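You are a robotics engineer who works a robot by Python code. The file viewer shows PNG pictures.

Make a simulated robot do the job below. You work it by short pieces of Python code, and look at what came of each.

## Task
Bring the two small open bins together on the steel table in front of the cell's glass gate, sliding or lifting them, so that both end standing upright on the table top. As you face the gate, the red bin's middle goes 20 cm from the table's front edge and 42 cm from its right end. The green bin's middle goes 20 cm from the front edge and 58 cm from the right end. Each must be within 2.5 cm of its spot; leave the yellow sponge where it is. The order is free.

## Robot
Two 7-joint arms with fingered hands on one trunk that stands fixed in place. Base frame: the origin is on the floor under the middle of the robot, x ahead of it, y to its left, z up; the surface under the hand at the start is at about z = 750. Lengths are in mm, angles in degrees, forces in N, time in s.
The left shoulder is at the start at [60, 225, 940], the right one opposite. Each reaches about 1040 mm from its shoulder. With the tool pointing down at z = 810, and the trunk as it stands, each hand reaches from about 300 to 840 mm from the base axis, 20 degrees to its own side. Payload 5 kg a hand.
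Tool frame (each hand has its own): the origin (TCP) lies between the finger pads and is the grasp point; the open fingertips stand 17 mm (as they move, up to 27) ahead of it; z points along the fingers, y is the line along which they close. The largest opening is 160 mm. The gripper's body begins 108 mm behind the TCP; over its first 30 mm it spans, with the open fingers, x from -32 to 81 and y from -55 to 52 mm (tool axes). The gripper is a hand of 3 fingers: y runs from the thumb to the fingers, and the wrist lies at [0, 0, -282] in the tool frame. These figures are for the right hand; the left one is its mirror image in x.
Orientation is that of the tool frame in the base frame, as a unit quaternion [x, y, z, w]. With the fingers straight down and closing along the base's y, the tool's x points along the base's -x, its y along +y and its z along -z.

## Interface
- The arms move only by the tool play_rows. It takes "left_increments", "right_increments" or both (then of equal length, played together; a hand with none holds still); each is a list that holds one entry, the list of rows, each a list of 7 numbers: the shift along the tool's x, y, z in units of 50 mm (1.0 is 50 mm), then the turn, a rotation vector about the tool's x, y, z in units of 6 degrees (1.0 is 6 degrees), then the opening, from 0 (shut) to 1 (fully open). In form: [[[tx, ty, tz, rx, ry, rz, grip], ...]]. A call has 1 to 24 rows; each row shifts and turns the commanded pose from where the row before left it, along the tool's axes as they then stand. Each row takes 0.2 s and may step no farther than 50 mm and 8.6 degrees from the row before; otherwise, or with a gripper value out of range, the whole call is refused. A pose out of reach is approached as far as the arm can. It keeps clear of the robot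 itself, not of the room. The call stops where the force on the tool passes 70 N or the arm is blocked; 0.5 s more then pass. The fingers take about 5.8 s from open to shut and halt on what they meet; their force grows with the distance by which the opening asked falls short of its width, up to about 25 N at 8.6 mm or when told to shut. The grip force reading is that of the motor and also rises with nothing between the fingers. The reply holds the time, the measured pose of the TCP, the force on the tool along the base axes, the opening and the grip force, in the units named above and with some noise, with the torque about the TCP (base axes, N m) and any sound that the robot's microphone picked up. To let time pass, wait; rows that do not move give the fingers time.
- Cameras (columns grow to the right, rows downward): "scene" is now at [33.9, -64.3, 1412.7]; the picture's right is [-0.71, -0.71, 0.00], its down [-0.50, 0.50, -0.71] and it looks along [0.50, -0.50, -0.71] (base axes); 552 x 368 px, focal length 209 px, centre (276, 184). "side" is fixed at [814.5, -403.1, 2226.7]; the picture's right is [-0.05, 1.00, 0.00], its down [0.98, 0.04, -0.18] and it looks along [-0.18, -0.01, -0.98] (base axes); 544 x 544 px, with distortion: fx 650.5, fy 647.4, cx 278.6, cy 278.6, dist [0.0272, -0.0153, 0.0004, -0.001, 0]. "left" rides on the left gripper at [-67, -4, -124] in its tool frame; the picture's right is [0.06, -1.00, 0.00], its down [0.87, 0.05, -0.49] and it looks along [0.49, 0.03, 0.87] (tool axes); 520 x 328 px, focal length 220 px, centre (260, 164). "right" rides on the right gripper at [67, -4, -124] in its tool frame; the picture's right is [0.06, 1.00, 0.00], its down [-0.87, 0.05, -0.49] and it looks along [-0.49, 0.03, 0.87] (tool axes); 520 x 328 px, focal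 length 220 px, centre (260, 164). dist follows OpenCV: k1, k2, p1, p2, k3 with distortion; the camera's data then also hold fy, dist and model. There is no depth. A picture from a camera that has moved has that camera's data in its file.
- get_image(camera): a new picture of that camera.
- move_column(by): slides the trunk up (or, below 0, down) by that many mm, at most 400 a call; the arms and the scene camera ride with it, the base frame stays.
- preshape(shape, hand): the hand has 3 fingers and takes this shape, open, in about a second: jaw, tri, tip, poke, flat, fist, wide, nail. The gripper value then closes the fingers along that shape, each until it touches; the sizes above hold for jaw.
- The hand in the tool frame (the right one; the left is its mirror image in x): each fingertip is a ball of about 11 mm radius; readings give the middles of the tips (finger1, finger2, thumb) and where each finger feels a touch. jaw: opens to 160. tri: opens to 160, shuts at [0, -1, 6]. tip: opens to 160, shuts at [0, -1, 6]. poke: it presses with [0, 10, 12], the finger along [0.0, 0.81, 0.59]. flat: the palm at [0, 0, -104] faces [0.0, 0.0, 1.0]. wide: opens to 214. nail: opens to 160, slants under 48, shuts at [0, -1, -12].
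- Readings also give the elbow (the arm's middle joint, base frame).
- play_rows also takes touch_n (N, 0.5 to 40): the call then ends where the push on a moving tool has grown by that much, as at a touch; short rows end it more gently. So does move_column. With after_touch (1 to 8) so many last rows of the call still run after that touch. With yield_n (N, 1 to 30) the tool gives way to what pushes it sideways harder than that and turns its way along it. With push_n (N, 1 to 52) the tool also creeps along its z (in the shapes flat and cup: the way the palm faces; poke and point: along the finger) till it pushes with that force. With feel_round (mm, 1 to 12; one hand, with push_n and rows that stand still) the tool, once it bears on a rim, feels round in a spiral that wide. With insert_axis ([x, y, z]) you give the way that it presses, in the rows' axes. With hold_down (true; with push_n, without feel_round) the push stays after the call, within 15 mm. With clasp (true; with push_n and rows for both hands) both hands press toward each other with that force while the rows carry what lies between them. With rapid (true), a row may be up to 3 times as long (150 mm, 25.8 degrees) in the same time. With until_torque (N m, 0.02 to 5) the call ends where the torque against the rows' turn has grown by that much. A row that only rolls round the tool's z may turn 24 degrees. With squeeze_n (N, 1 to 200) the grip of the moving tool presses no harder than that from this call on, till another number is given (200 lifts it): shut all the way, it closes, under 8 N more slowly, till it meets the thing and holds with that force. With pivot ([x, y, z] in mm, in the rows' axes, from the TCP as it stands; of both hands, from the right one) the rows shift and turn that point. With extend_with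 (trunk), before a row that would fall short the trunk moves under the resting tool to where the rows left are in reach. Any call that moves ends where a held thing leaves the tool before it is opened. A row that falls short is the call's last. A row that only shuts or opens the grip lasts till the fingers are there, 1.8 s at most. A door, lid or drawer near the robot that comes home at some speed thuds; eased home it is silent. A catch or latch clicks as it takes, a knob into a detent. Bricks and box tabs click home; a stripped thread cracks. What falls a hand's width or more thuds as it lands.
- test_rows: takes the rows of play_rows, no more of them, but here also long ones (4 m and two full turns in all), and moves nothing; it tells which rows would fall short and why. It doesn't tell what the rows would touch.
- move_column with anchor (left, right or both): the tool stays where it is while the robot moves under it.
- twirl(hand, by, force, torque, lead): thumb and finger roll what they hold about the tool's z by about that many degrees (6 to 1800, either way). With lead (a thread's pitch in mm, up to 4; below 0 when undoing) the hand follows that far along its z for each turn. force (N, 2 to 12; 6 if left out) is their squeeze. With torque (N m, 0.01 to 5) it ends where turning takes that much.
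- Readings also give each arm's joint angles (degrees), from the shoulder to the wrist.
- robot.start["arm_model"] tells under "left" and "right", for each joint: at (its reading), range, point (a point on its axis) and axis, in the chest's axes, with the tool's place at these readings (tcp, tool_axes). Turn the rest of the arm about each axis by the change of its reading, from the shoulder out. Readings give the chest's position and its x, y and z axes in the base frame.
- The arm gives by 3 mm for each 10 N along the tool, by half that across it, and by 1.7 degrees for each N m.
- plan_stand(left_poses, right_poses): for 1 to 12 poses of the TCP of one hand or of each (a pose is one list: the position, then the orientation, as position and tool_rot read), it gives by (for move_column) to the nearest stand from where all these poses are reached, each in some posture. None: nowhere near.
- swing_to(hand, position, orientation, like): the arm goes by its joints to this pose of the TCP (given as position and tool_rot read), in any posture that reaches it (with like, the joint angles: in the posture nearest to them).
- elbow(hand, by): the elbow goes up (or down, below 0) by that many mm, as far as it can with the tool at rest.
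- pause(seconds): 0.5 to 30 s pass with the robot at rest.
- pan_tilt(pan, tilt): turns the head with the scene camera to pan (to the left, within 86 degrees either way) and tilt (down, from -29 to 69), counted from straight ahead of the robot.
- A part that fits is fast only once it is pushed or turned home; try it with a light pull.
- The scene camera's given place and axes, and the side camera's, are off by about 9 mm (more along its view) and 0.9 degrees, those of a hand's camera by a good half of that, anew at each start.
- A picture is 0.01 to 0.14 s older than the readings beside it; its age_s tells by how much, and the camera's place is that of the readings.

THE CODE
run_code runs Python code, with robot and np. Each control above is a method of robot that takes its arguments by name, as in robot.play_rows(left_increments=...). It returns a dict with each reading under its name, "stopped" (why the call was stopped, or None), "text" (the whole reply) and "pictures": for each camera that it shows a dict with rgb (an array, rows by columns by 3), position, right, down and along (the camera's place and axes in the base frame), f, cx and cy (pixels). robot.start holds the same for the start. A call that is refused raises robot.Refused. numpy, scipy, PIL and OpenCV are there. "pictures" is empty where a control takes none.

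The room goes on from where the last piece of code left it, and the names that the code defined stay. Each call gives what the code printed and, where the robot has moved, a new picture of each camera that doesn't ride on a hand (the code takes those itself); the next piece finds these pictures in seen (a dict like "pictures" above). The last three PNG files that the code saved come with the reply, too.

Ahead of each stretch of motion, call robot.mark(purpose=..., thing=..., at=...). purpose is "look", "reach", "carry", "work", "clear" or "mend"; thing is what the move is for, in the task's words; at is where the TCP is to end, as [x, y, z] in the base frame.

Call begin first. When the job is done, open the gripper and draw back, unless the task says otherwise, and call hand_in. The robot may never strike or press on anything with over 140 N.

Request:
begin()

```text
The code runs in /workdir/runs/start0.
clock: 0.0
left_position: [531.2, -18.0, 1054.4]
left_tool_rot: [0.0, 1.0, 0.0, 0.0]
left_contact_force: [-0.4, 0.2, -0.2]
left_wrist_torque: [0.03, 0.0, 0.0]
left_grip_width: 159.7
left_finger_force: 0.1
left_shape: jaw
left_fingertips: [[-15.1, 91.3, 5.8], [15.1, 91.0, 6.1], [0.3, -91.8, 4.6]]
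left_joint angles: [-40.5, 31.3, -4.8, 70.6, -49.1, 110.0, 92.0]
left_elbow: [244.4, 190.2, 1293.8]
right_position: [428.3, -457.2, 1048.8]
right_tool_rot: [0.001, 1.0, -0.001, 0.0]
right_contact_force: [-1.0, -0.2, 1.1]
right_wrist_torque: [0.02, 0.0, 0.0]
right_grip_width: 160.1
right_finger_force: 0.0
right_shape: jaw
right_fingertips: [[15.8, 90.2, 6.7], [-15.0, 90.4, 7.3], [-0.1, -91.7, 5.1]]
right_joint angles: [38.9, -2.2, 24.9, 91.0, -51.2, 104.2, -136.2]
right_elbow: [89.0, -362.8, 1318.8]
trunk travel left (down, up): [-328.0, 262.0]
chest position: [-0.3, 0.0, 940.0]
chest axes: [[1.0, 0.0002, -0.0001], [-0.0002, 1.0, 0.0001], [0.0001, -0.0001, 1.0]]
head pan, tilt: [-45.2, 44.9]
at 0 s; pictures: scene, side
```

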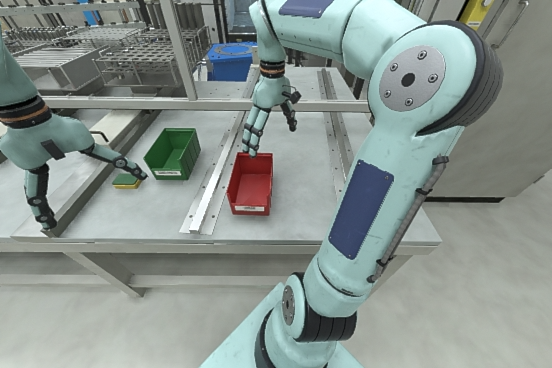

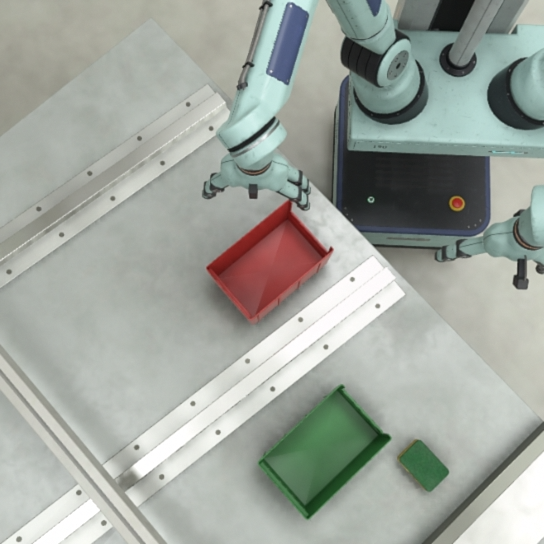

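```python
from PIL import Image
import cv2
print(robot.start.keys())
P=robot.start['pictures']
for k,v in P.items():
    print(k,{a:b for a,b in v.items() if a!='rgb'})
def save(p,name,s=2,crop=None):
    im=Image.fromarray(np.asarray(p['rgb']).astype('uint8'))
    if crop: im=im.crop(crop)
    im=im.resize((im.width*s,im.height*s),Image.BICUBIC); im.save(name)
save(P['scene'],'scene.png',3); save(P['side'],'side.png',2)
print(robot.start['arm_model'])
```

```text
dict_keys(['stopped', 'text', 'clock', 'left_position', 'left_tool_rot', 'left_contact_force', 'left_wrist_torque', 'left_grip_width', 'left_finger_force', 'left_shape', 'left_fingertips', 'left_joint angles', 'left_elbow', 'right_position', 'right_tool_rot', 'right_contact_force', 'right_wrist_torque', 'right_grip_width', 'right_finger_force', 'right_shape', 'right_fingertips', 'right_joint angles', 'right_elbow', 'trunk travel left (down, up)', 'chest position', 'chest axes', 'head pan, tilt', 'pictures', 'arm_model'])
scene {'position': array([  33.9,  -64.3, 1412.7]), 'right': array([-0.7088, -0.7054,  0.    ]), 'down': array([-0.4979,  0.5004, -0.7084]), 'along': array([ 0.4997, -0.5021, -0.7059]), 'f': 209.0, 'cx': 276.0, 'cy': 184.0, 'age_s': 0.083}
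right {'position': array([ 362.1, -463.2, 1175.7]), 'right': array([-6.170e-02,  9.981e-01,  9.000e-04]), 'down': array([0.8691, 0.0533, 0.4918]), 'along': array([ 0.4908,  0.0311, -0.8707]), 'f': 219.6, 'cx': 260.0, 'cy': 164.0, 'age_s': 0.104}
left {'position': array([ 598.2,  -20.4, 1179.1]), 'right': array([-0.0622, -0.9981, -0.001 ]), 'down': array([-0.8692,  0.0536,  0.4914]), 'along': array([-0.4905,  0.0314, -0.8709]), 'f': 219.6, 'cx': 260.0, 'cy': 164.0, 'age_s': 0.081}
side {'position': array([ 814.5, -403.1, 2226.7]), 'right': array([-0.0451,  0.999 ,  0.    ]), 'down': array([ 0.9822,  0.0444, -0.1823]), 'along': array([-0.1821, -0.0082, -0.9832]), 'f': 650.5, 'cx': 278.6, 'cy': 278.6, 'fy': 647.4, 'dist': array([ 0.0272, -0.0153,  0.0004, -0.001 ,  0.    ]), 'model': 'radial', 'age_s': 0.107}
{'left': {'at': [-40.55, 31.28, -4.84, 70.57, -49.08, 109.96, 92.02], 'range': [[-129.0, 129.0], [-84.0, 118.0], [-147.0, 147.0], [2.0, 147.0], [-164.0, 164.0], [-164.0, 164.0], [-172.0, 172.0]], 'point': [[59.9, 166.3, -160.4], [59.9, 224.9, 0.1], [107.5, 222.0, 110.8], [245.7, 190.5, 356.7], [340.8, 129.0, 395.1], [531.3, -17.3, 396.5], [531.3, -17.3, 326.5]], 'axis': [[-0.0001, 0.343, 0.9393], [0.6501, 0.7138, -0.2606], [-0.3945, 0.0239, -0.9186], [0.593, 0.7702, -0.2346], [-0.7932, 0.609, -0.0057], [0.0303, 0.8654, 0.5002], [0.0001, 0.0, 1.0]], 'slides': [False, False, False, False, False, False, False], 'tcp': [531.3, -17.3, 114.7], 'tool_axes': [[-1.0, -0.0004, 0.0001], [-0.0004, 1.0, 0.0], [-0.0001, 0.0, -1.0]]}, 'right': {'at': [38.87, -2.23, 24.93, 91.04, -51.23, 104.17, -136.17], 'range': [[-129.0, 129.0], [-84.0, 118.0], [-147.0, 147.0], [2.0, 147.0], [-164.0, 164.0], [-164.0, 164.0], [-172.0, 172.0]], 'point': [[59.9, -166.2, -160.3], [59.9, -224.7, 0.1], [56.3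, -263.2, 114.2], [85.5, -362.4, 378.6], [194.7, -401.2, 407.9], [427.9, -457.0, 391.9], [427.9, -457.0, 321.9]], 'axis': [[0.0001, 0.3428, -0.9394], [0.6276, 0.7313, 0.2669], [-0.0303, -0.3196, 0.9471], [0.2412, 0.9171, 0.3173], [0.9704, -0.2322, -0.0664], [0.6248, 0.5998, -0.4998], [0.0003, 0.0003, -1.0]], 'slides': [False, False, False, False, False, False, False], 'tcp': [428.0, -457.0, 110.2], 'tool_axes': [[-1.0, -0.0001, -0.0003], [-0.0001, 1.0, 0.0003], [0.0003, 0.0003, -1.0]]}}
at 0 s; pictures: scene.png, side.png
```

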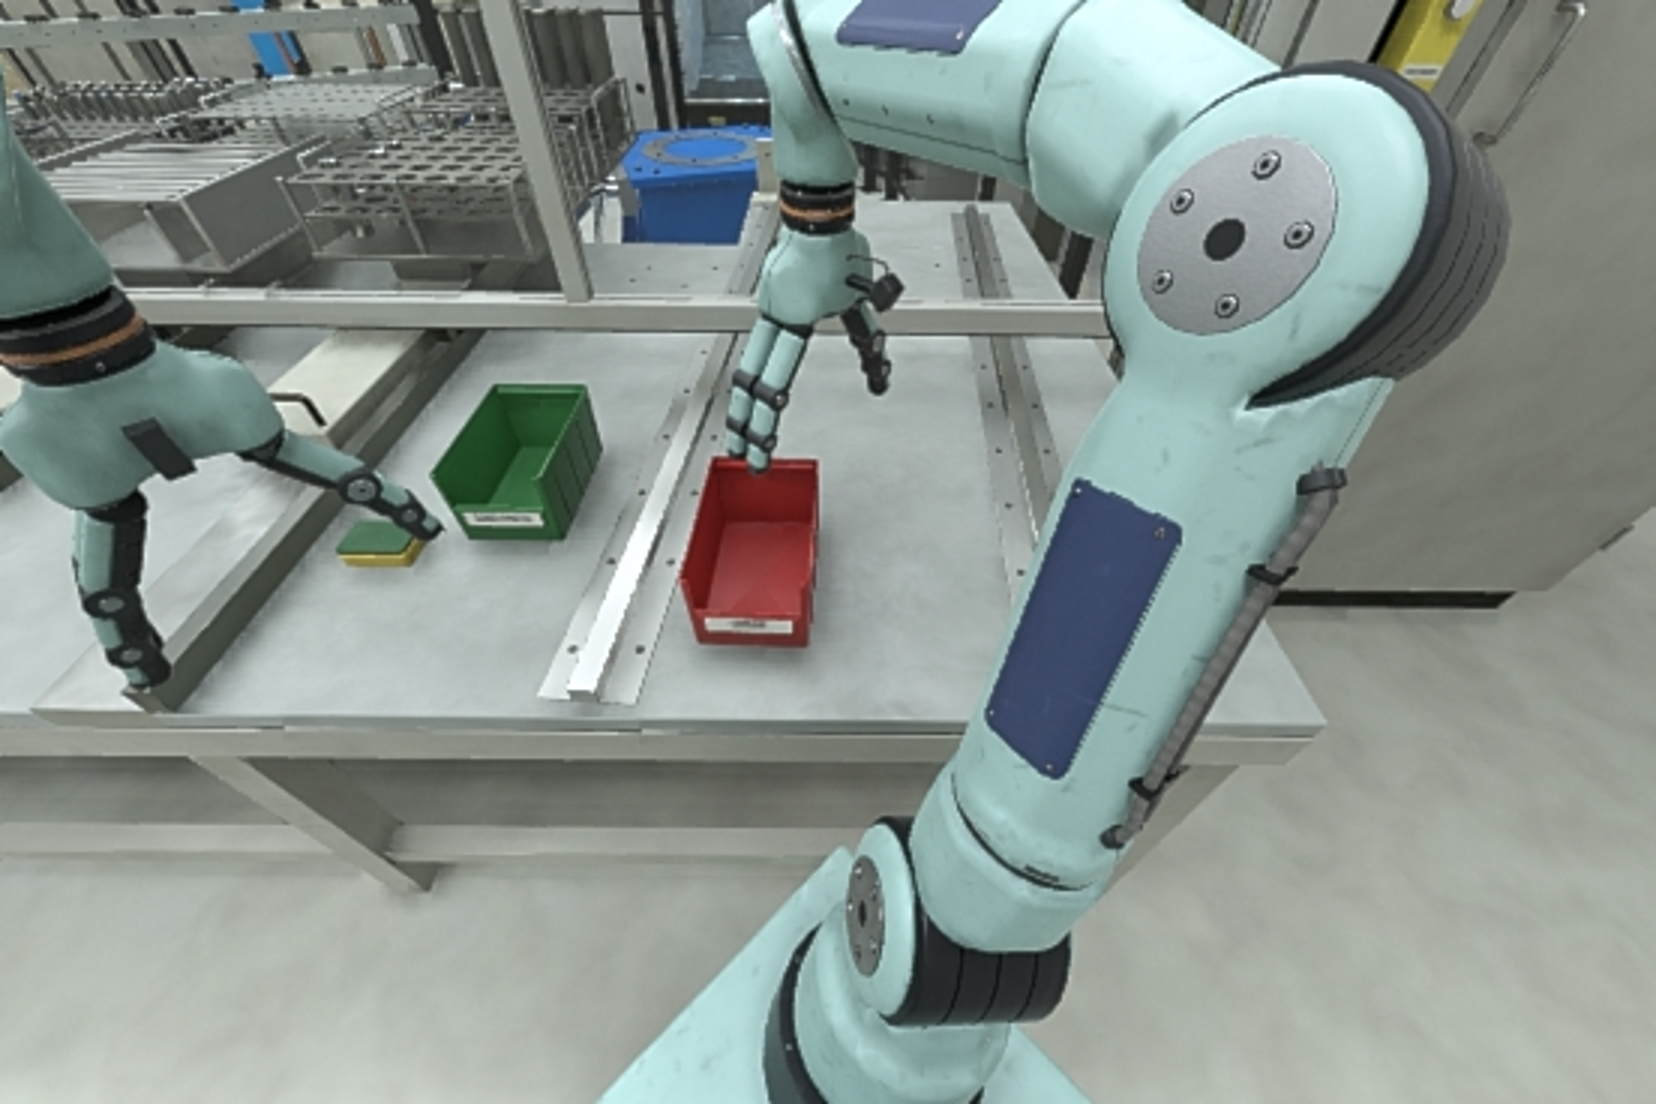

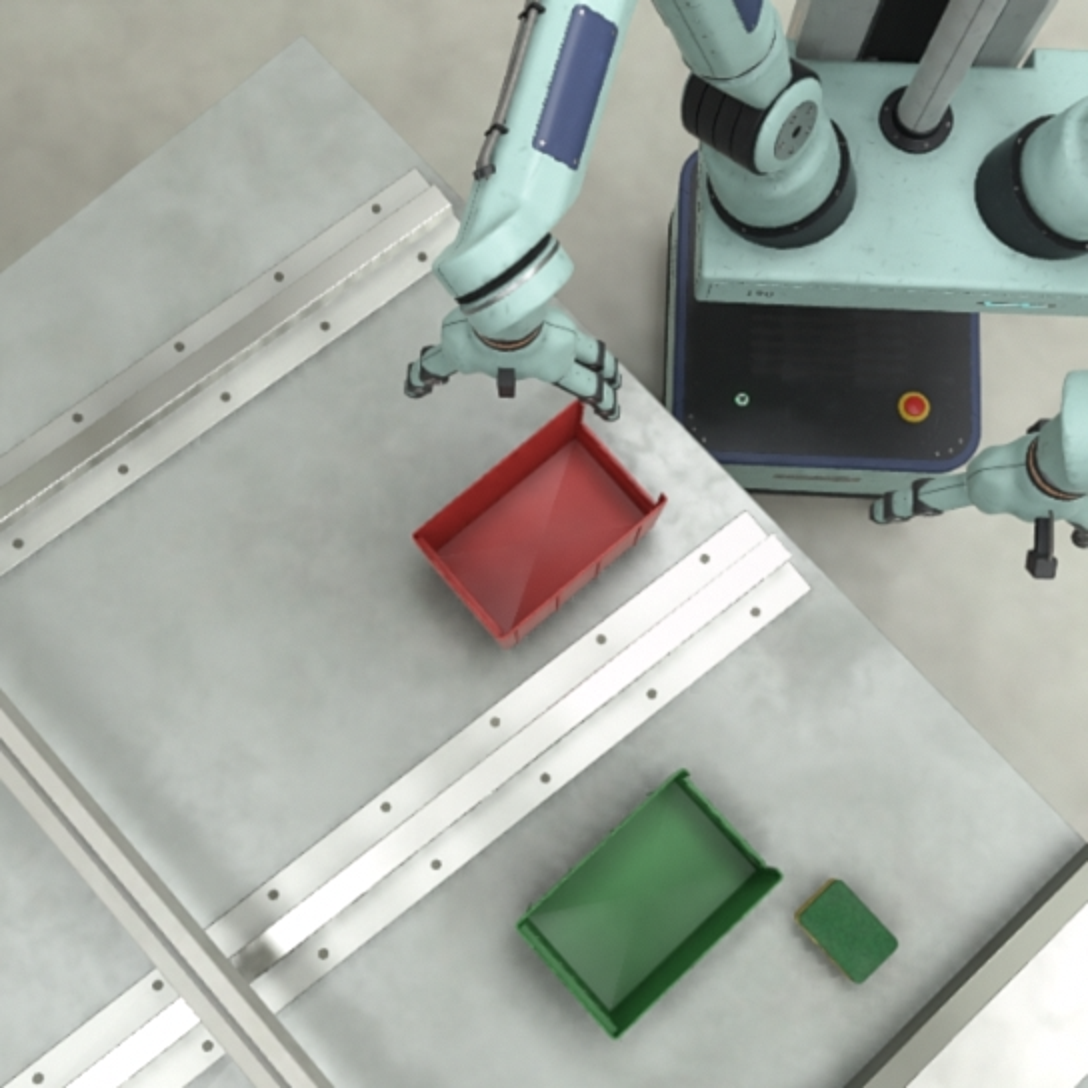

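```python
L0=robot.get_image(camera='left')['pictures']['left'];R0=robot.get_image(camera='right')['pictures']['right']
save(L0,'l.png',2);save(R0,'r.png',2)
for v in (L0,R0): print({a:b for a,b in v.items() if a!='rgb'})
```

```text
{'position': array([ 598.2,  -20.4, 1179.1]), 'right': array([-0.0622, -0.9981, -0.001 ]), 'down': array([-0.8692,  0.0536,  0.4914]), 'along': array([-0.4905,  0.0314, -0.8709]), 'f': 219.6, 'cx': 260.0, 'cy': 164.0, 'age_s': 0.081}
{'position': array([ 362.1, -463.2, 1175.7]), 'right': array([-6.170e-02,  9.981e-01,  9.000e-04]), 'down': array([0.8691, 0.0533, 0.4918]), 'along': array([ 0.4908,  0.0311, -0.8707]), 'f': 219.6, 'cx': 260.0, 'cy': 164.0, 'age_s': 0.104}
at 0 s; pictures: l.png, r.png
```

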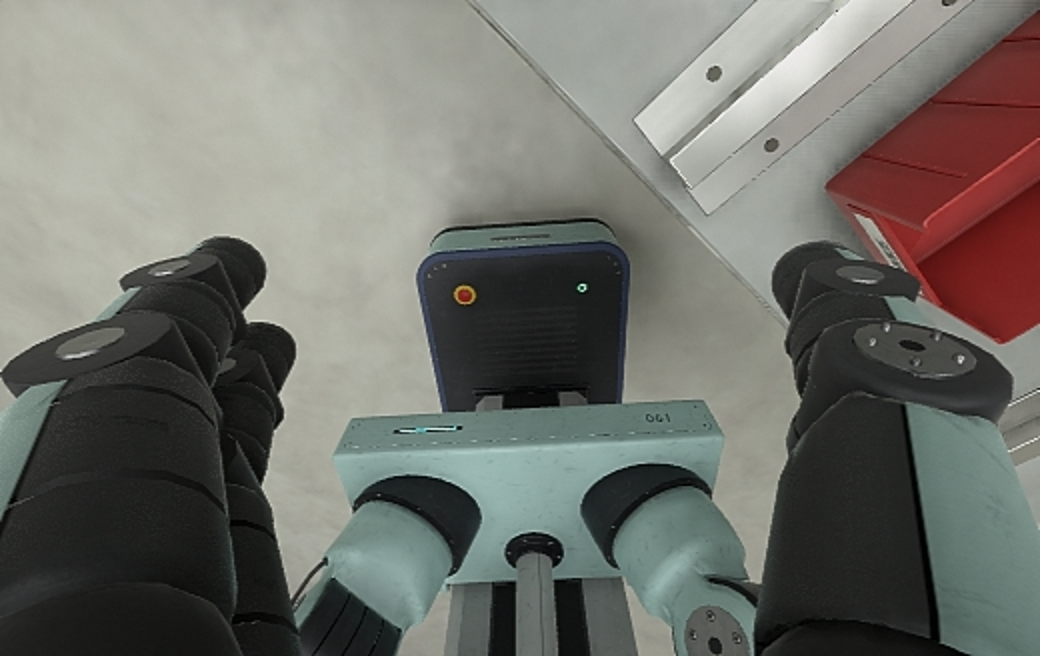

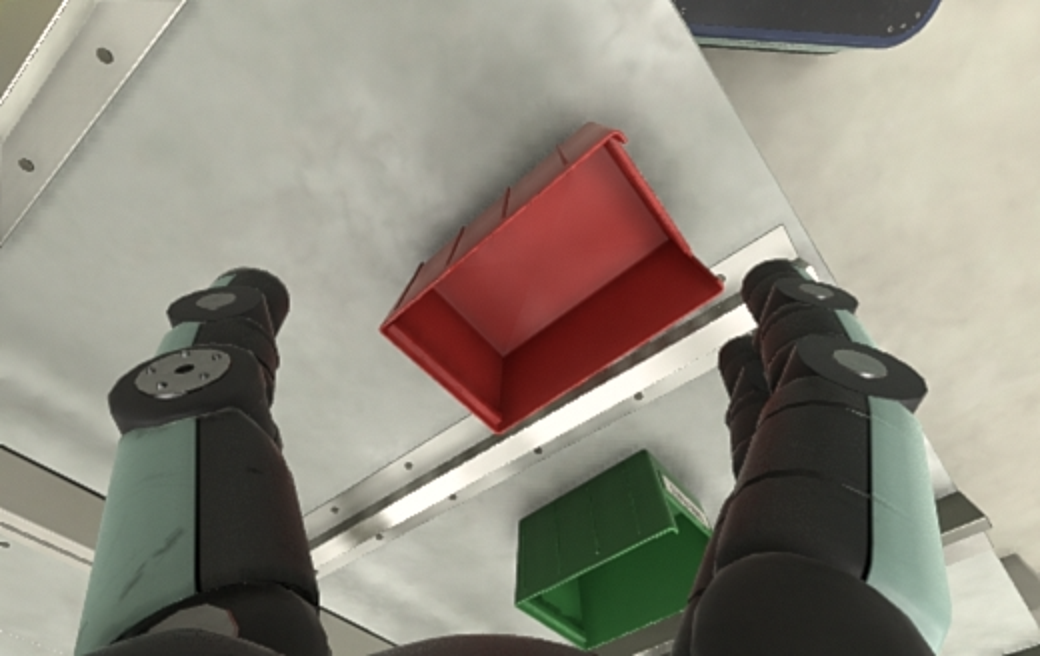

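```python
from PIL import ImageDraw
S0=P['scene'];D0=P['side']
def ray(p,u,v):
    if 'dist' in p:
        K=np.array([[p['f'],0,p['cx']],[0,p['fy'],p['cy']],[0,0,1]])
        x,y=cv2.undistortPoints(np.array([[[u,v]]],float),K,np.array(p['dist']))[0,0]
    else: x,y=(u-p['cx'])/p['f'],(v-p['cy'])/p['f']
    d=p['along']+x*p['right']+y*p['down'];return d/np.linalg.norm(d)
def onz(p,u,v,z):
    d=ray(p,u,v);return p['position']+d*(z-p['position'][2])/d[2]
def proj(p,X):
    d=np.array(X,float)-p['position'];x=d@p['right']/(d@p['along']);y=d@p['down']/(d@p['along'])
    if 'dist' in p:
        k1,k2,p1,p2,k3=p['dist'];r2=x*x+y*y;c=1+k1*r2+k2*r2*r2+k3*r2**3
        x,y=x*c+2*p1*x*y+p2*(r2+2*x*x),y*c+p1*(r2+2*y*y)+2*p2*x*y
        return np.array([p['f']*x+p['cx'],p['fy']*y+p['cy']])
    return np.array([p['f']*x+p['cx'],p['f']*y+p['cy']])
def zoom(p,name,box,s,step=10,pts=None):
    im=Image.fromarray(np.asarray(p['rgb']).astype('uint8')).crop(box)
    im=im.resize((im.width*s,im.height*s),Image.BICUBIC);d=ImageDraw.Draw(im)
    for u in range((box[0]//step+1)*step,box[2],step):
        x=(u-box[0])*s;d.line([x,0,x,8],fill='blue');d.text((x+2,8),str(u),fill='blue')
    for v in range((box[1]//step+1)*step,box[3],step):
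        y=(v-box[1])*s;d.line([0,y,8,y],fill='blue');d.text((10,y-5),str(v),fill='blue')
    if pts is not None:
        for q in pts:
            x=(q[0]-box[0])*s;y=(q[1]-box[1])*s;d.ellipse([x-3,y-3,x+3,y+3],outline='magenta')
    im.save(name)
for nm,(u,v) in dict(corner=(151.5,18.5),rightend=(0,136),front=(543,422),front2=(400,277)).items(): print(nm,onz(D0,u,v,750))
for nm,(u,v) in dict(corner=(1326/3,722/3),rightend=(1270/3,625/3),front=(170/3,713/3),front2=(900/3,718/3)).items(): print(nm,onz(S0,u,v,750))
zoom(S0,'a.png',(100,110,300,260),7)
zoom(D0,'b.png',(190,180,420,380),5)
zoom(D0,'c.png',(240,360,470,540),5)
```

```text
corner [-103.87343616 -760.00435511  750.        ]
rightend [  222.68504576 -1096.55695167   750.        ]
front [837.80521458 182.80872864 750.        ]
front2 [ 524.56335013 -135.54202242  750.        ]
corner [-112.42071384 -748.19901578  750.        ]
rightend [ -14.79830296 -855.38304688  750.        ]
front [866.71057631 209.39956192 750.        ]
front2 [ 246.39568967 -398.53914187  750.        ]
at 0 s; pictures: a.png, b.png, c.png
```

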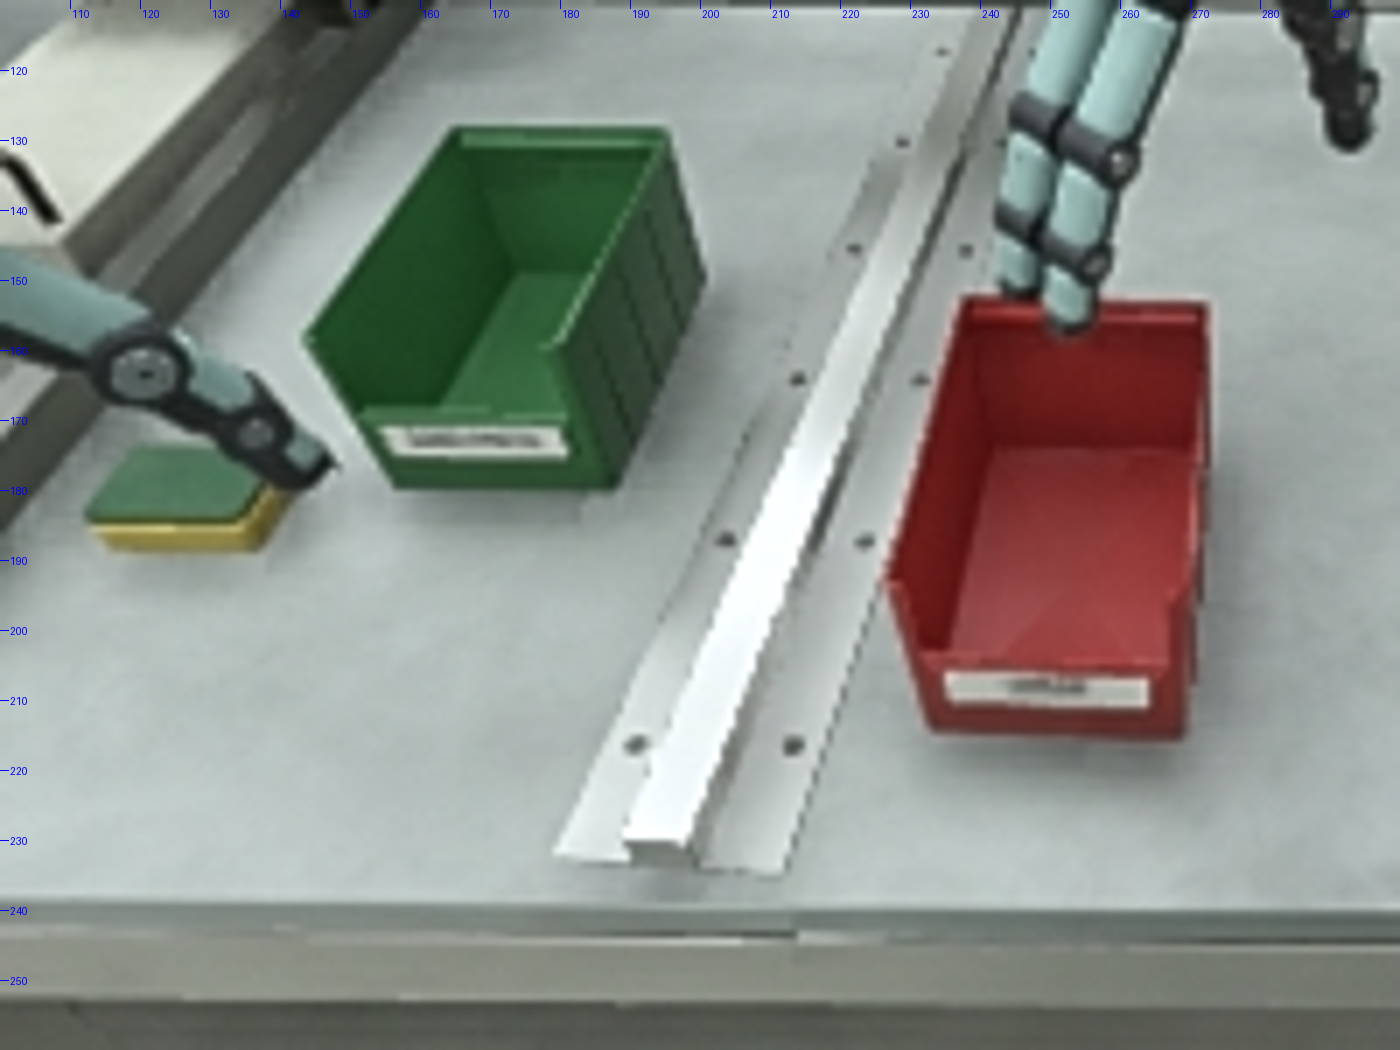

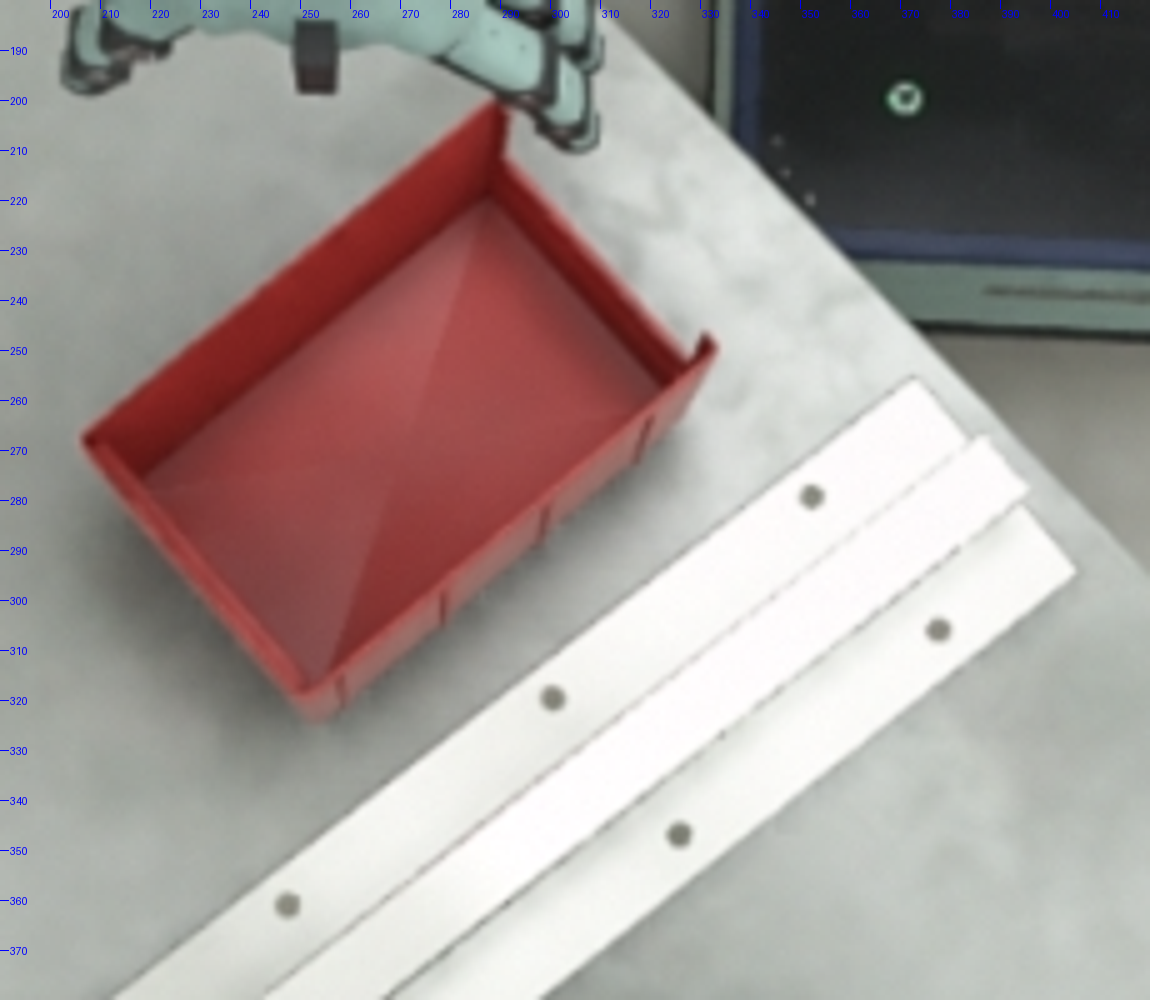

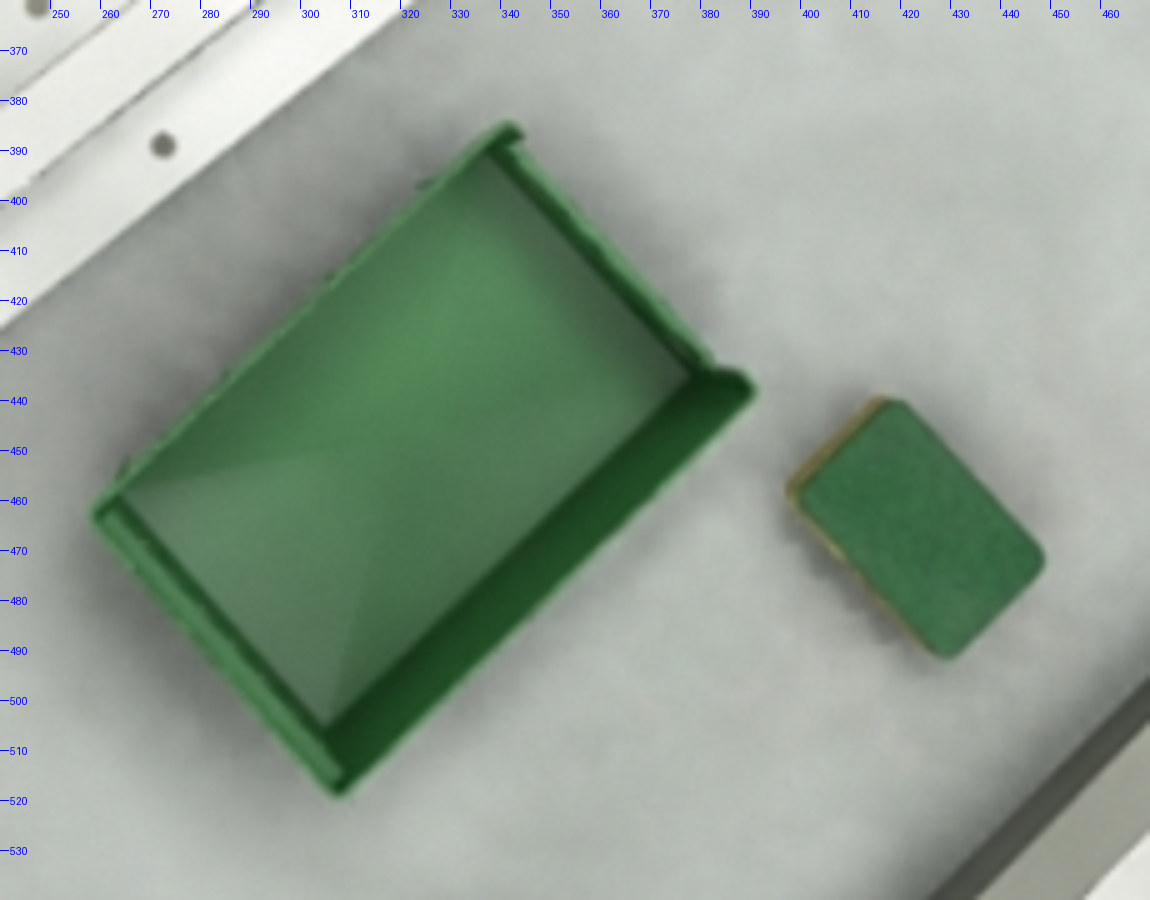

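```python
zoom(R0,'a.png',(180,50,410,230),6)
zoom(R0,'b.png',(150,190,400,328),6)
zoom(S0,'c.png',(300,90,460,270),6)
```

```text
at 0 s; pictures: a.png, b.png, c.png
```

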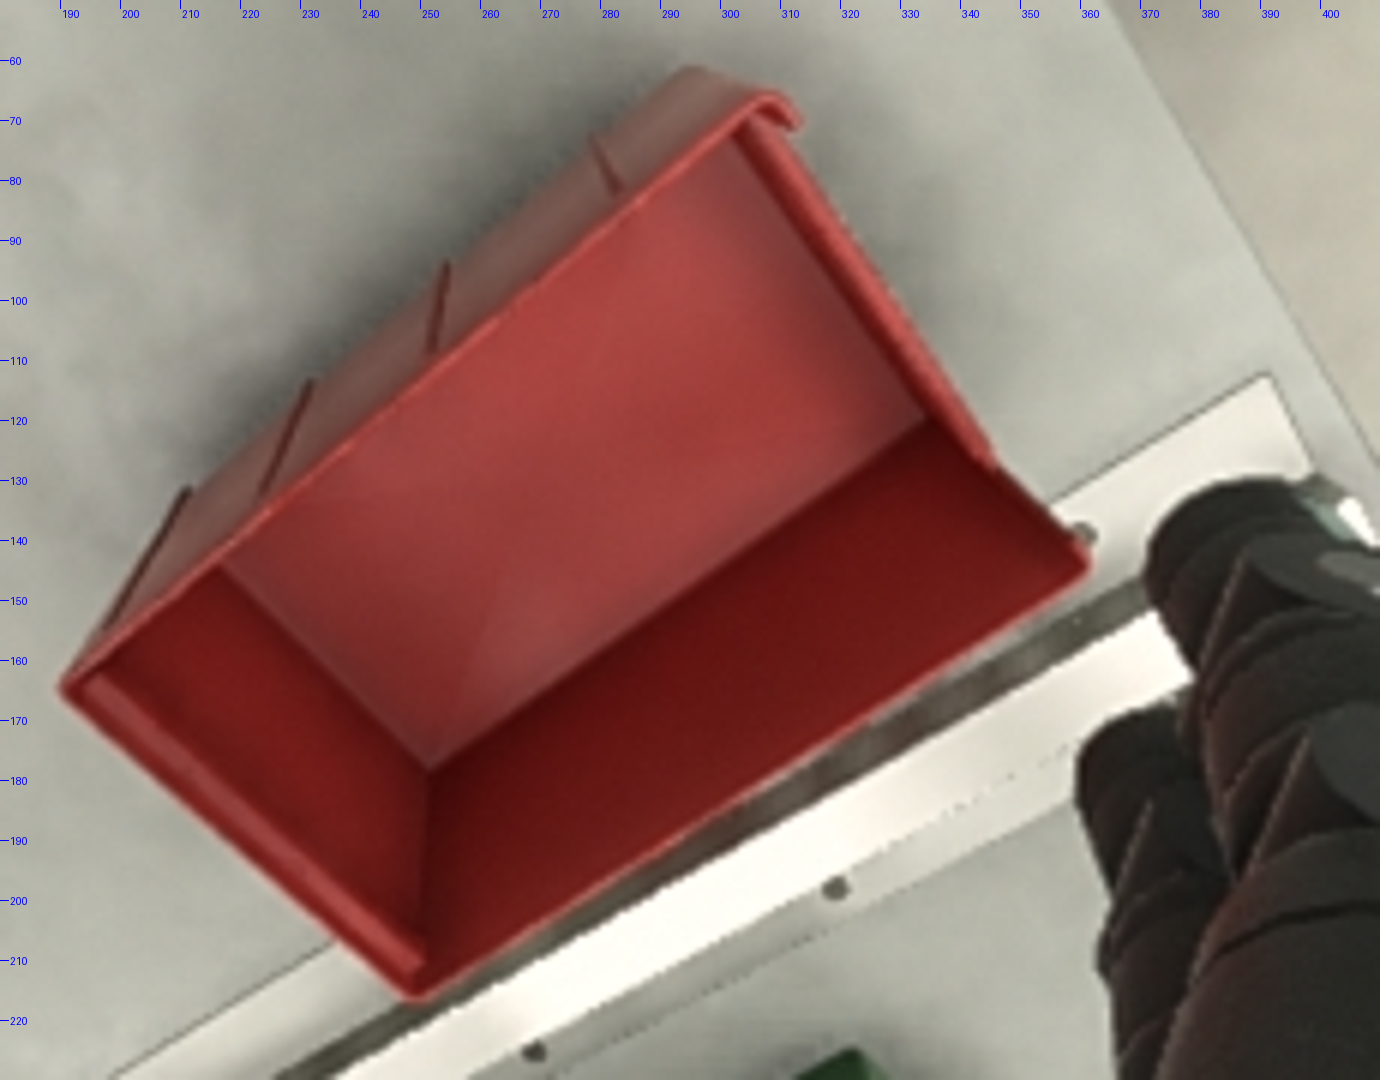

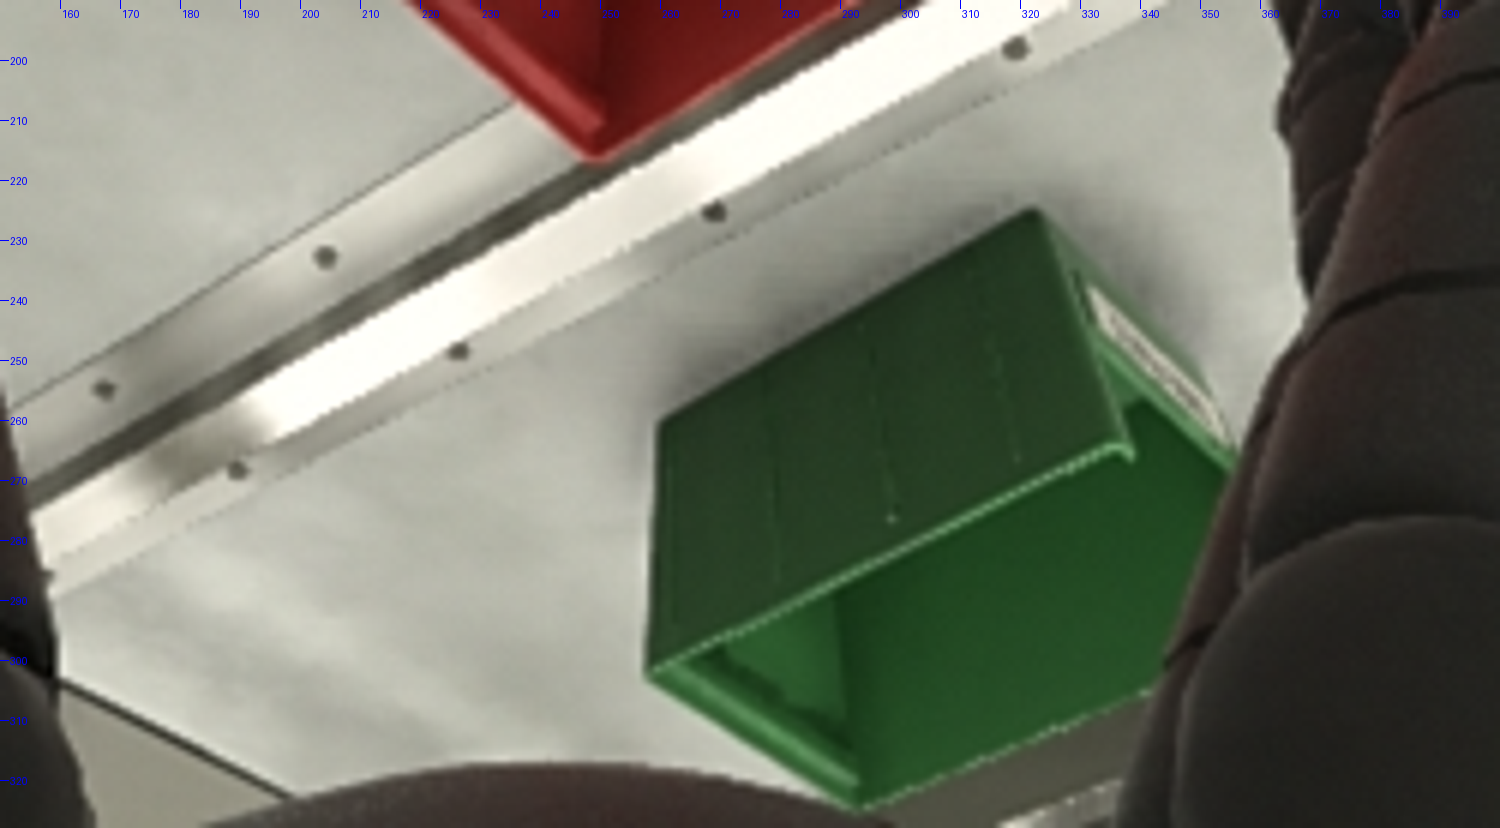

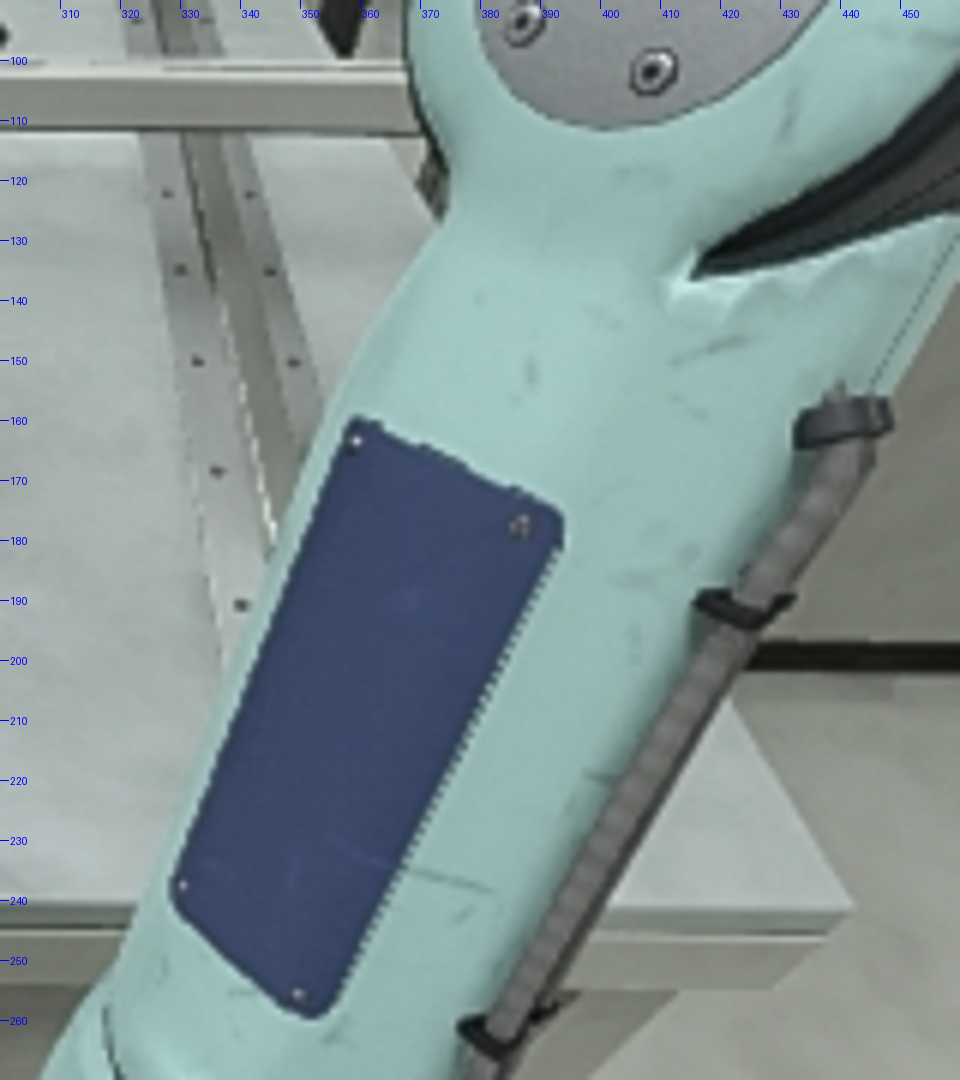

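```python
from scipy.optimize import least_squares
from scipy.spatial.transform import Rotation as Rot
sc=lambda x,y:(100+x/7,110+y/7); sc2=lambda x,y:(300+x/6,90+y/6)
db=lambda x,y:(190+x/5,180+y/5); dc=lambda x,y:(240+x/5,360+y/5); h=lambda x,y:(x/2,y/2)
ra=lambda x,y:(180+x/6,50+y/6); rb=lambda x,y:(150+x/6,190+y/6)
obs={
'R1':dict(D=db(812,497),S=sc(793,746),L=h(771,145),R=ra(1083,534)),
'L1':dict(D=db(938,630),S=sc(636,744),L=h(714,73.5)),
'R2':dict(D=db(553,698),S=sc(864,542),L=h(949,1)),
'L2':dict(D=db(679,835),S=sc(726,540),R=ra(835,888)),
'R3':dict(D=db(287,905),S=sc(920,380)),
'L3':dict(D=dc(163,146),S=sc(797,379),R=rb(714,212)),
'R4':dict(D=h(385.5,806.5),S=sc(965,250),R=rb(325,257)),
'L4':dict(D=h(436,864.5),S=sc(854,249),R=rb(458,351)),
'R5':dict(D=h(273.5,894.5),R=rb(104,389)),
'L5':dict(D=h(323.5,954),S=sc(902,142),R=rb(237,470)),
'Q2':dict(D=h(325,326),S=sc2(241,605),R=h(104.5,55.5)),
'Q3':dict(D=h(225.5,397),S=sc2(217,471),R=h(27,165)),
'Q4':dict(D=h(123,469.5),S=sc2(198,361)),
'Q5':dict(D=h(18,543.5),S=sc2(180,270)),
'W4':dict(D=h(77.5,417.5),S=sc2(293,362)),
'pR':dict(D=db(916,376),S=sc(783,875),L=h(708,214),R=ra(1268,372)),
'pL':dict(D=db(1077,571),S=sc(553,853),L=h(634,121)),
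'corner':dict(D=h(303,36),S=sc2(853,909)),
'rBR':dict(D=db(80,437),S=sc(1210,302),R=ra(57,688)),
'rBL':dict(D=db(301,702),S=sc(962,296),R=ra(414,1003)),
'rFL':dict(D=db(718,348),S=sc(886,578),R=ra(1092,570),L=h(923,224)),
'rFR':dict(D=db(499,94),S=sc(1195,592),R=ra(772,88)),
'rFRb':dict(S=sc(1186,741),R=ra(692,64)),
'rFLb':dict(S=sc(929,732),L=h(825,187)),
'gBR':dict(D=dc(89,512),S=sc(668,127),R=rb(643,677)),
'gBL':dict(D=dc(338,800),S=sc(453,127),R=rb(857,811)),
'gFR':dict(D=dc(510,119),S=sc(560,347),R=rb(1123,441)),
'gFL':dict(D=dc(760,392),S=sc(303,338)),
'gFRb':dict(S=sc(617,490),R=rb(1036,205)),
'gBRb':dict(S=sc(707,277),R=rb(657,422)),
}
cams0=dict(D=D0,S=S0,L=L0,R=R0)
def adj(p,x):
    q=dict(p);Rm=Rot.from_rotvec(np.radians(x[3:6])).as_matrix()
    q['position']=p['position']+x[:3]
    for k in('right','down','along'):q[k]=Rm@p[k]
    return q
def tri(cams,o):
    A=np.zeros((3,3));b=np.zeros(3)
    for c,uv in o.items():
        d=ray(cams[c],*uv);M=np.eye(3)-np.outer(d,d);A+=M;b+=M@cams[c]['position']
    return np.linalg.solve(A,b)
names=list(obs);ck=list(cams0)
bolts=[n for n in names if n[0] in 'RLQW']
def res(x):
    r=[];cams={c:adj(cams0[c],x[6*i:6*i+6]) for i,c in enumerate(ck)}
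    for i,c in enumerate(ck):
        s=1 if c in 'DS' else .55
        r+=list(x[6*i:6*i+3]/(6*s))+list(x[6*i+3:6*i+6]/(.55*s))
    X=x[25:].reshape(-1,3)
    for n,Xi in zip(names,X):
        sg=.35 if n in bolts else .8
        for c,uv in obs[n].items(): r+=list((proj(cams[c],Xi)-uv)/sg)
        if n in bolts:r.append((Xi[2]-x[24])/.5)
    return np.array(r)
x0=np.r_[np.zeros(24),752,np.concatenate([tri(cams0,obs[n]) for n in names])]
sol=least_squares(res,x0,loss='soft_l1');x=sol.x
np.set_printoptions(precision=2,suppress=True,linewidth=150)
cams={c:adj(cams0[c],x[6*i:6*i+6]) for i,c in enumerate(ck)}
print(sol.cost,x[:24].reshape(4,6),x[24])
PT=dict(zip(names,x[25:].reshape(-1,3)))
for n in names: print(n,PT[n],{c:np.round(proj(cams[c],PT[n])-uv,1).tolist() for c,uv in obs[n].items()})
```

```text
471.8978460823597 [[ -3.52  -1.46   8.14   0.38  -0.45   0.82]
 [ 20.5  -15.48  -5.73  -0.41   0.51   0.83]
 [  3.61  -1.04   8.11  -0.33  -0.5    0.46]
 [-21.47   9.38 -25.21   1.6   -5.42  -2.04]] 771.5735959590477
R1 [ 543.37 -241.57  771.54] {'D': [0.4, -0.0], 'S': [-0.1, -0.1], 'L': [-0.0, 0.3], 'R': [-0.7, 0.2]}
L1 [ 601.56 -182.74  771.52] {'D': [0.1, 0.0], 'S': [-0.0, -0.0], 'L': [0.1, 0.0]}
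R2 [ 641.   -355.43  771.54] {'D': [0.2, -0.9], 'S': [0.4, 0.1], 'L': [0.0, -0.3]}
L2 [ 701.74 -295.24  771.72] {'D': [0.3, 0.0], 'S': [-0.1, -0.0], 'R': [-0.6, -0.2]}
R3 [ 743.52 -469.12  771.61] {'D': [0.0, 0.1], 'S': [0.2, 0.1]}
L3 [ 801.96 -408.92  771.49] {'D': [0.2, -0.1], 'S': [-0.0, 0.1], 'R': [-0.3, 0.2]}
R4 [ 842.91 -582.42  771.43] {'D': [0.3, -0.0], 'S': [0.3, 0.3], 'R': [-0.3, 2.8]}
L4 [ 902.03 -523.29  771.54] {'D': [-0.3, -0.0], 'S': [0.2, 0.2], 'R': [0.8, 0.2]}
R5 [ 943.29 -697.07  771.38] {'D': [-0.3, -0.3], 'R': [1.4, 2.5]}
L5 [1002.9  -637.11  771.64] {'D': [-0.4, -0.0], 'S': [0.1, 0.3], 'R': [2.8, 0.0]}
Q2 [ 324.51 -720.7   771.71] {'D': [-10.2, 12.8], 'S': [-3.5, -7.2], 'R': [0.2, -38.7]}
Q3 [ 387.56 -807.5   771.77] {'D': [-0.3, 0.9], 'S': [-0.2, -0.7], 'R': [0.2, -41.2]}
Q4 [ 479.15 -915.08  771.54] {'D': [-0.0, -0.1], 'S': [-0.1, -0.1]}
Q5 [  573.07 -1022.82   771.61] {'D': [-0.0, 0.0], 'S': [0.1, 0.1]}
W4 [ 420.83 -974.21  771.56] {'D': [0.0, 0.0], 'S': [0.1, -0.1]}
pR [ 484.75 -197.08  767.75] {'D': [-0.3, 0.7], 'S': [-0.3, -0.6], 'L': [0.1, -0.1], 'R': [0.5, -1.6]}
pL [ 569.78 -120.14  769.76] {'D': [0.1, -0.2], 'S': [-0.0, 0.2], 'L': [0.1, -0.2]}
corner [ -88.54 -763.36  754.43] {'D': [0.0, 0.0], 'S': [0.0, -0.0]}
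rBR [ 551.03 -557.92  853.69] {'D': [4.9, 0.2], 'S': [0.5, 8.1], 'R': [-1.0, 0.3]}
rBL [ 662.19 -460.65  867.62] {'D': [2.0, 0.1], 'S': [0.9, 4.2], 'R': [-0.9, 0.5]}
rFL [ 502.1  -297.33  886.67] {'D': [0.1, -0.1], 'S': [0.8, 1.3], 'R': [-0.3, 6.8], 'L': [-0.2, 0.3]}
rFR [ 388.66 -392.84  890.88] {'D': [2.1, -3.7], 'S': [0.6, 2.0], 'R': [-0.4, 0.8]}
rFRb [ 402.78 -387.86  777.51] {'S': [-1.5, -0.3], 'R': [-0.2, -0.3]}
rFLb [ 503.87 -301.4   768.03] {'S': [0.1, -0.3], 'L': [-0.1, 0.0]}
gBR [ 948.21 -430.6   895.02] {'D': [-0.6, 0.0], 'S': [0.1, -0.6], 'R': [3.0, -0.2]}
gBL [1048.58 -328.2   909.6 ] {'D': [-1.2, -0.0], 'S': [-0.8, -3.8], 'R': [3.4, -0.7]}
gFR [ 783.52 -268.24  888.51] {'D': [-0.1, -0.0], 'S': [-0.2, -0.4], 'R': [0.0, -0.2]}
gFL [ 885.94 -164.1   890.1 ] {'D': [-0.4, -0.1], 'S': [-0.8, 0.2]}
gFRb [ 787.45 -270.24  777.51] {'S': [-0.3, -1.2], 'R': [0.0, -0.5]}
gBRb [ 953.84 -429.09  775.05] {'S': [-0.2, -1.3], 'R': [0.1, -0.4]}
at 0 s; pictures: none, as the robot has not moved
```

```python
for n in bolts+['pR','pL','corner']:
    print(n,{c:np.round(onz(cams0[c],*uv,752)[:2]).tolist() for c,uv in obs[n].items()})
```

```text
R1 {'D': [536.0, -245.0], 'S': [548.0, -236.0], 'L': [533.0, -243.0], 'R': [528.0, -243.0]}
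L1 {'D': [595.0, -186.0], 'S': [610.0, -176.0], 'L': [593.0, -183.0]}
R2 {'D': [634.0, -361.0], 'S': [651.0, -356.0], 'L': [631.0, -360.0]}
L2 {'D': [694.0, -302.0], 'S': [714.0, -295.0], 'R': [687.0, -299.0]}
R3 {'D': [734.0, -477.0], 'S': [755.0, -477.0]}
L3 {'D': [794.0, -417.0], 'S': [818.0, -416.0], 'R': [784.0, -413.0]}
R4 {'D': [833.0, -593.0], 'S': [860.0, -598.0], 'R': [823.0, -585.0]}
L4 {'D': [893.0, -533.0], 'S': [923.0, -537.0], 'R': [881.0, -526.0]}
R5 {'D': [933.0, -709.0], 'R': [918.0, -697.0]}
L5 {'D': [993.0, -649.0], 'S': [1027.0, -659.0], 'R': [976.0, -639.0]}
Q2 {'D': [273.0, -704.0], 'S': [275.0, -701.0], 'R': [366.0, -804.0]}
Q3 {'D': [366.0, -814.0], 'S': [370.0, -815.0], 'R': [458.0, -909.0]}
Q4 {'D': [460.0, -925.0], 'S': [466.0, -931.0]}
Q5 {'D': [553.0, -1035.0], 'S': [564.0, -1045.0]}
W4 {'D': [400.0, -984.0], 'S': [406.0, -989.0]}
pR {'D': [476.0, -199.0], 'S': [482.0, -187.0], 'L': [474.0, -196.0], 'R': [469.0, -199.0]}
pL {'D': [565.0, -123.0], 'S': [578.0, -110.0], 'L': [561.0, -118.0]}
corner {'D': [-104.0, -760.0], 'S': [-113.0, -743.0]}
at 0 s; pictures: none, as the robot has not moved
```

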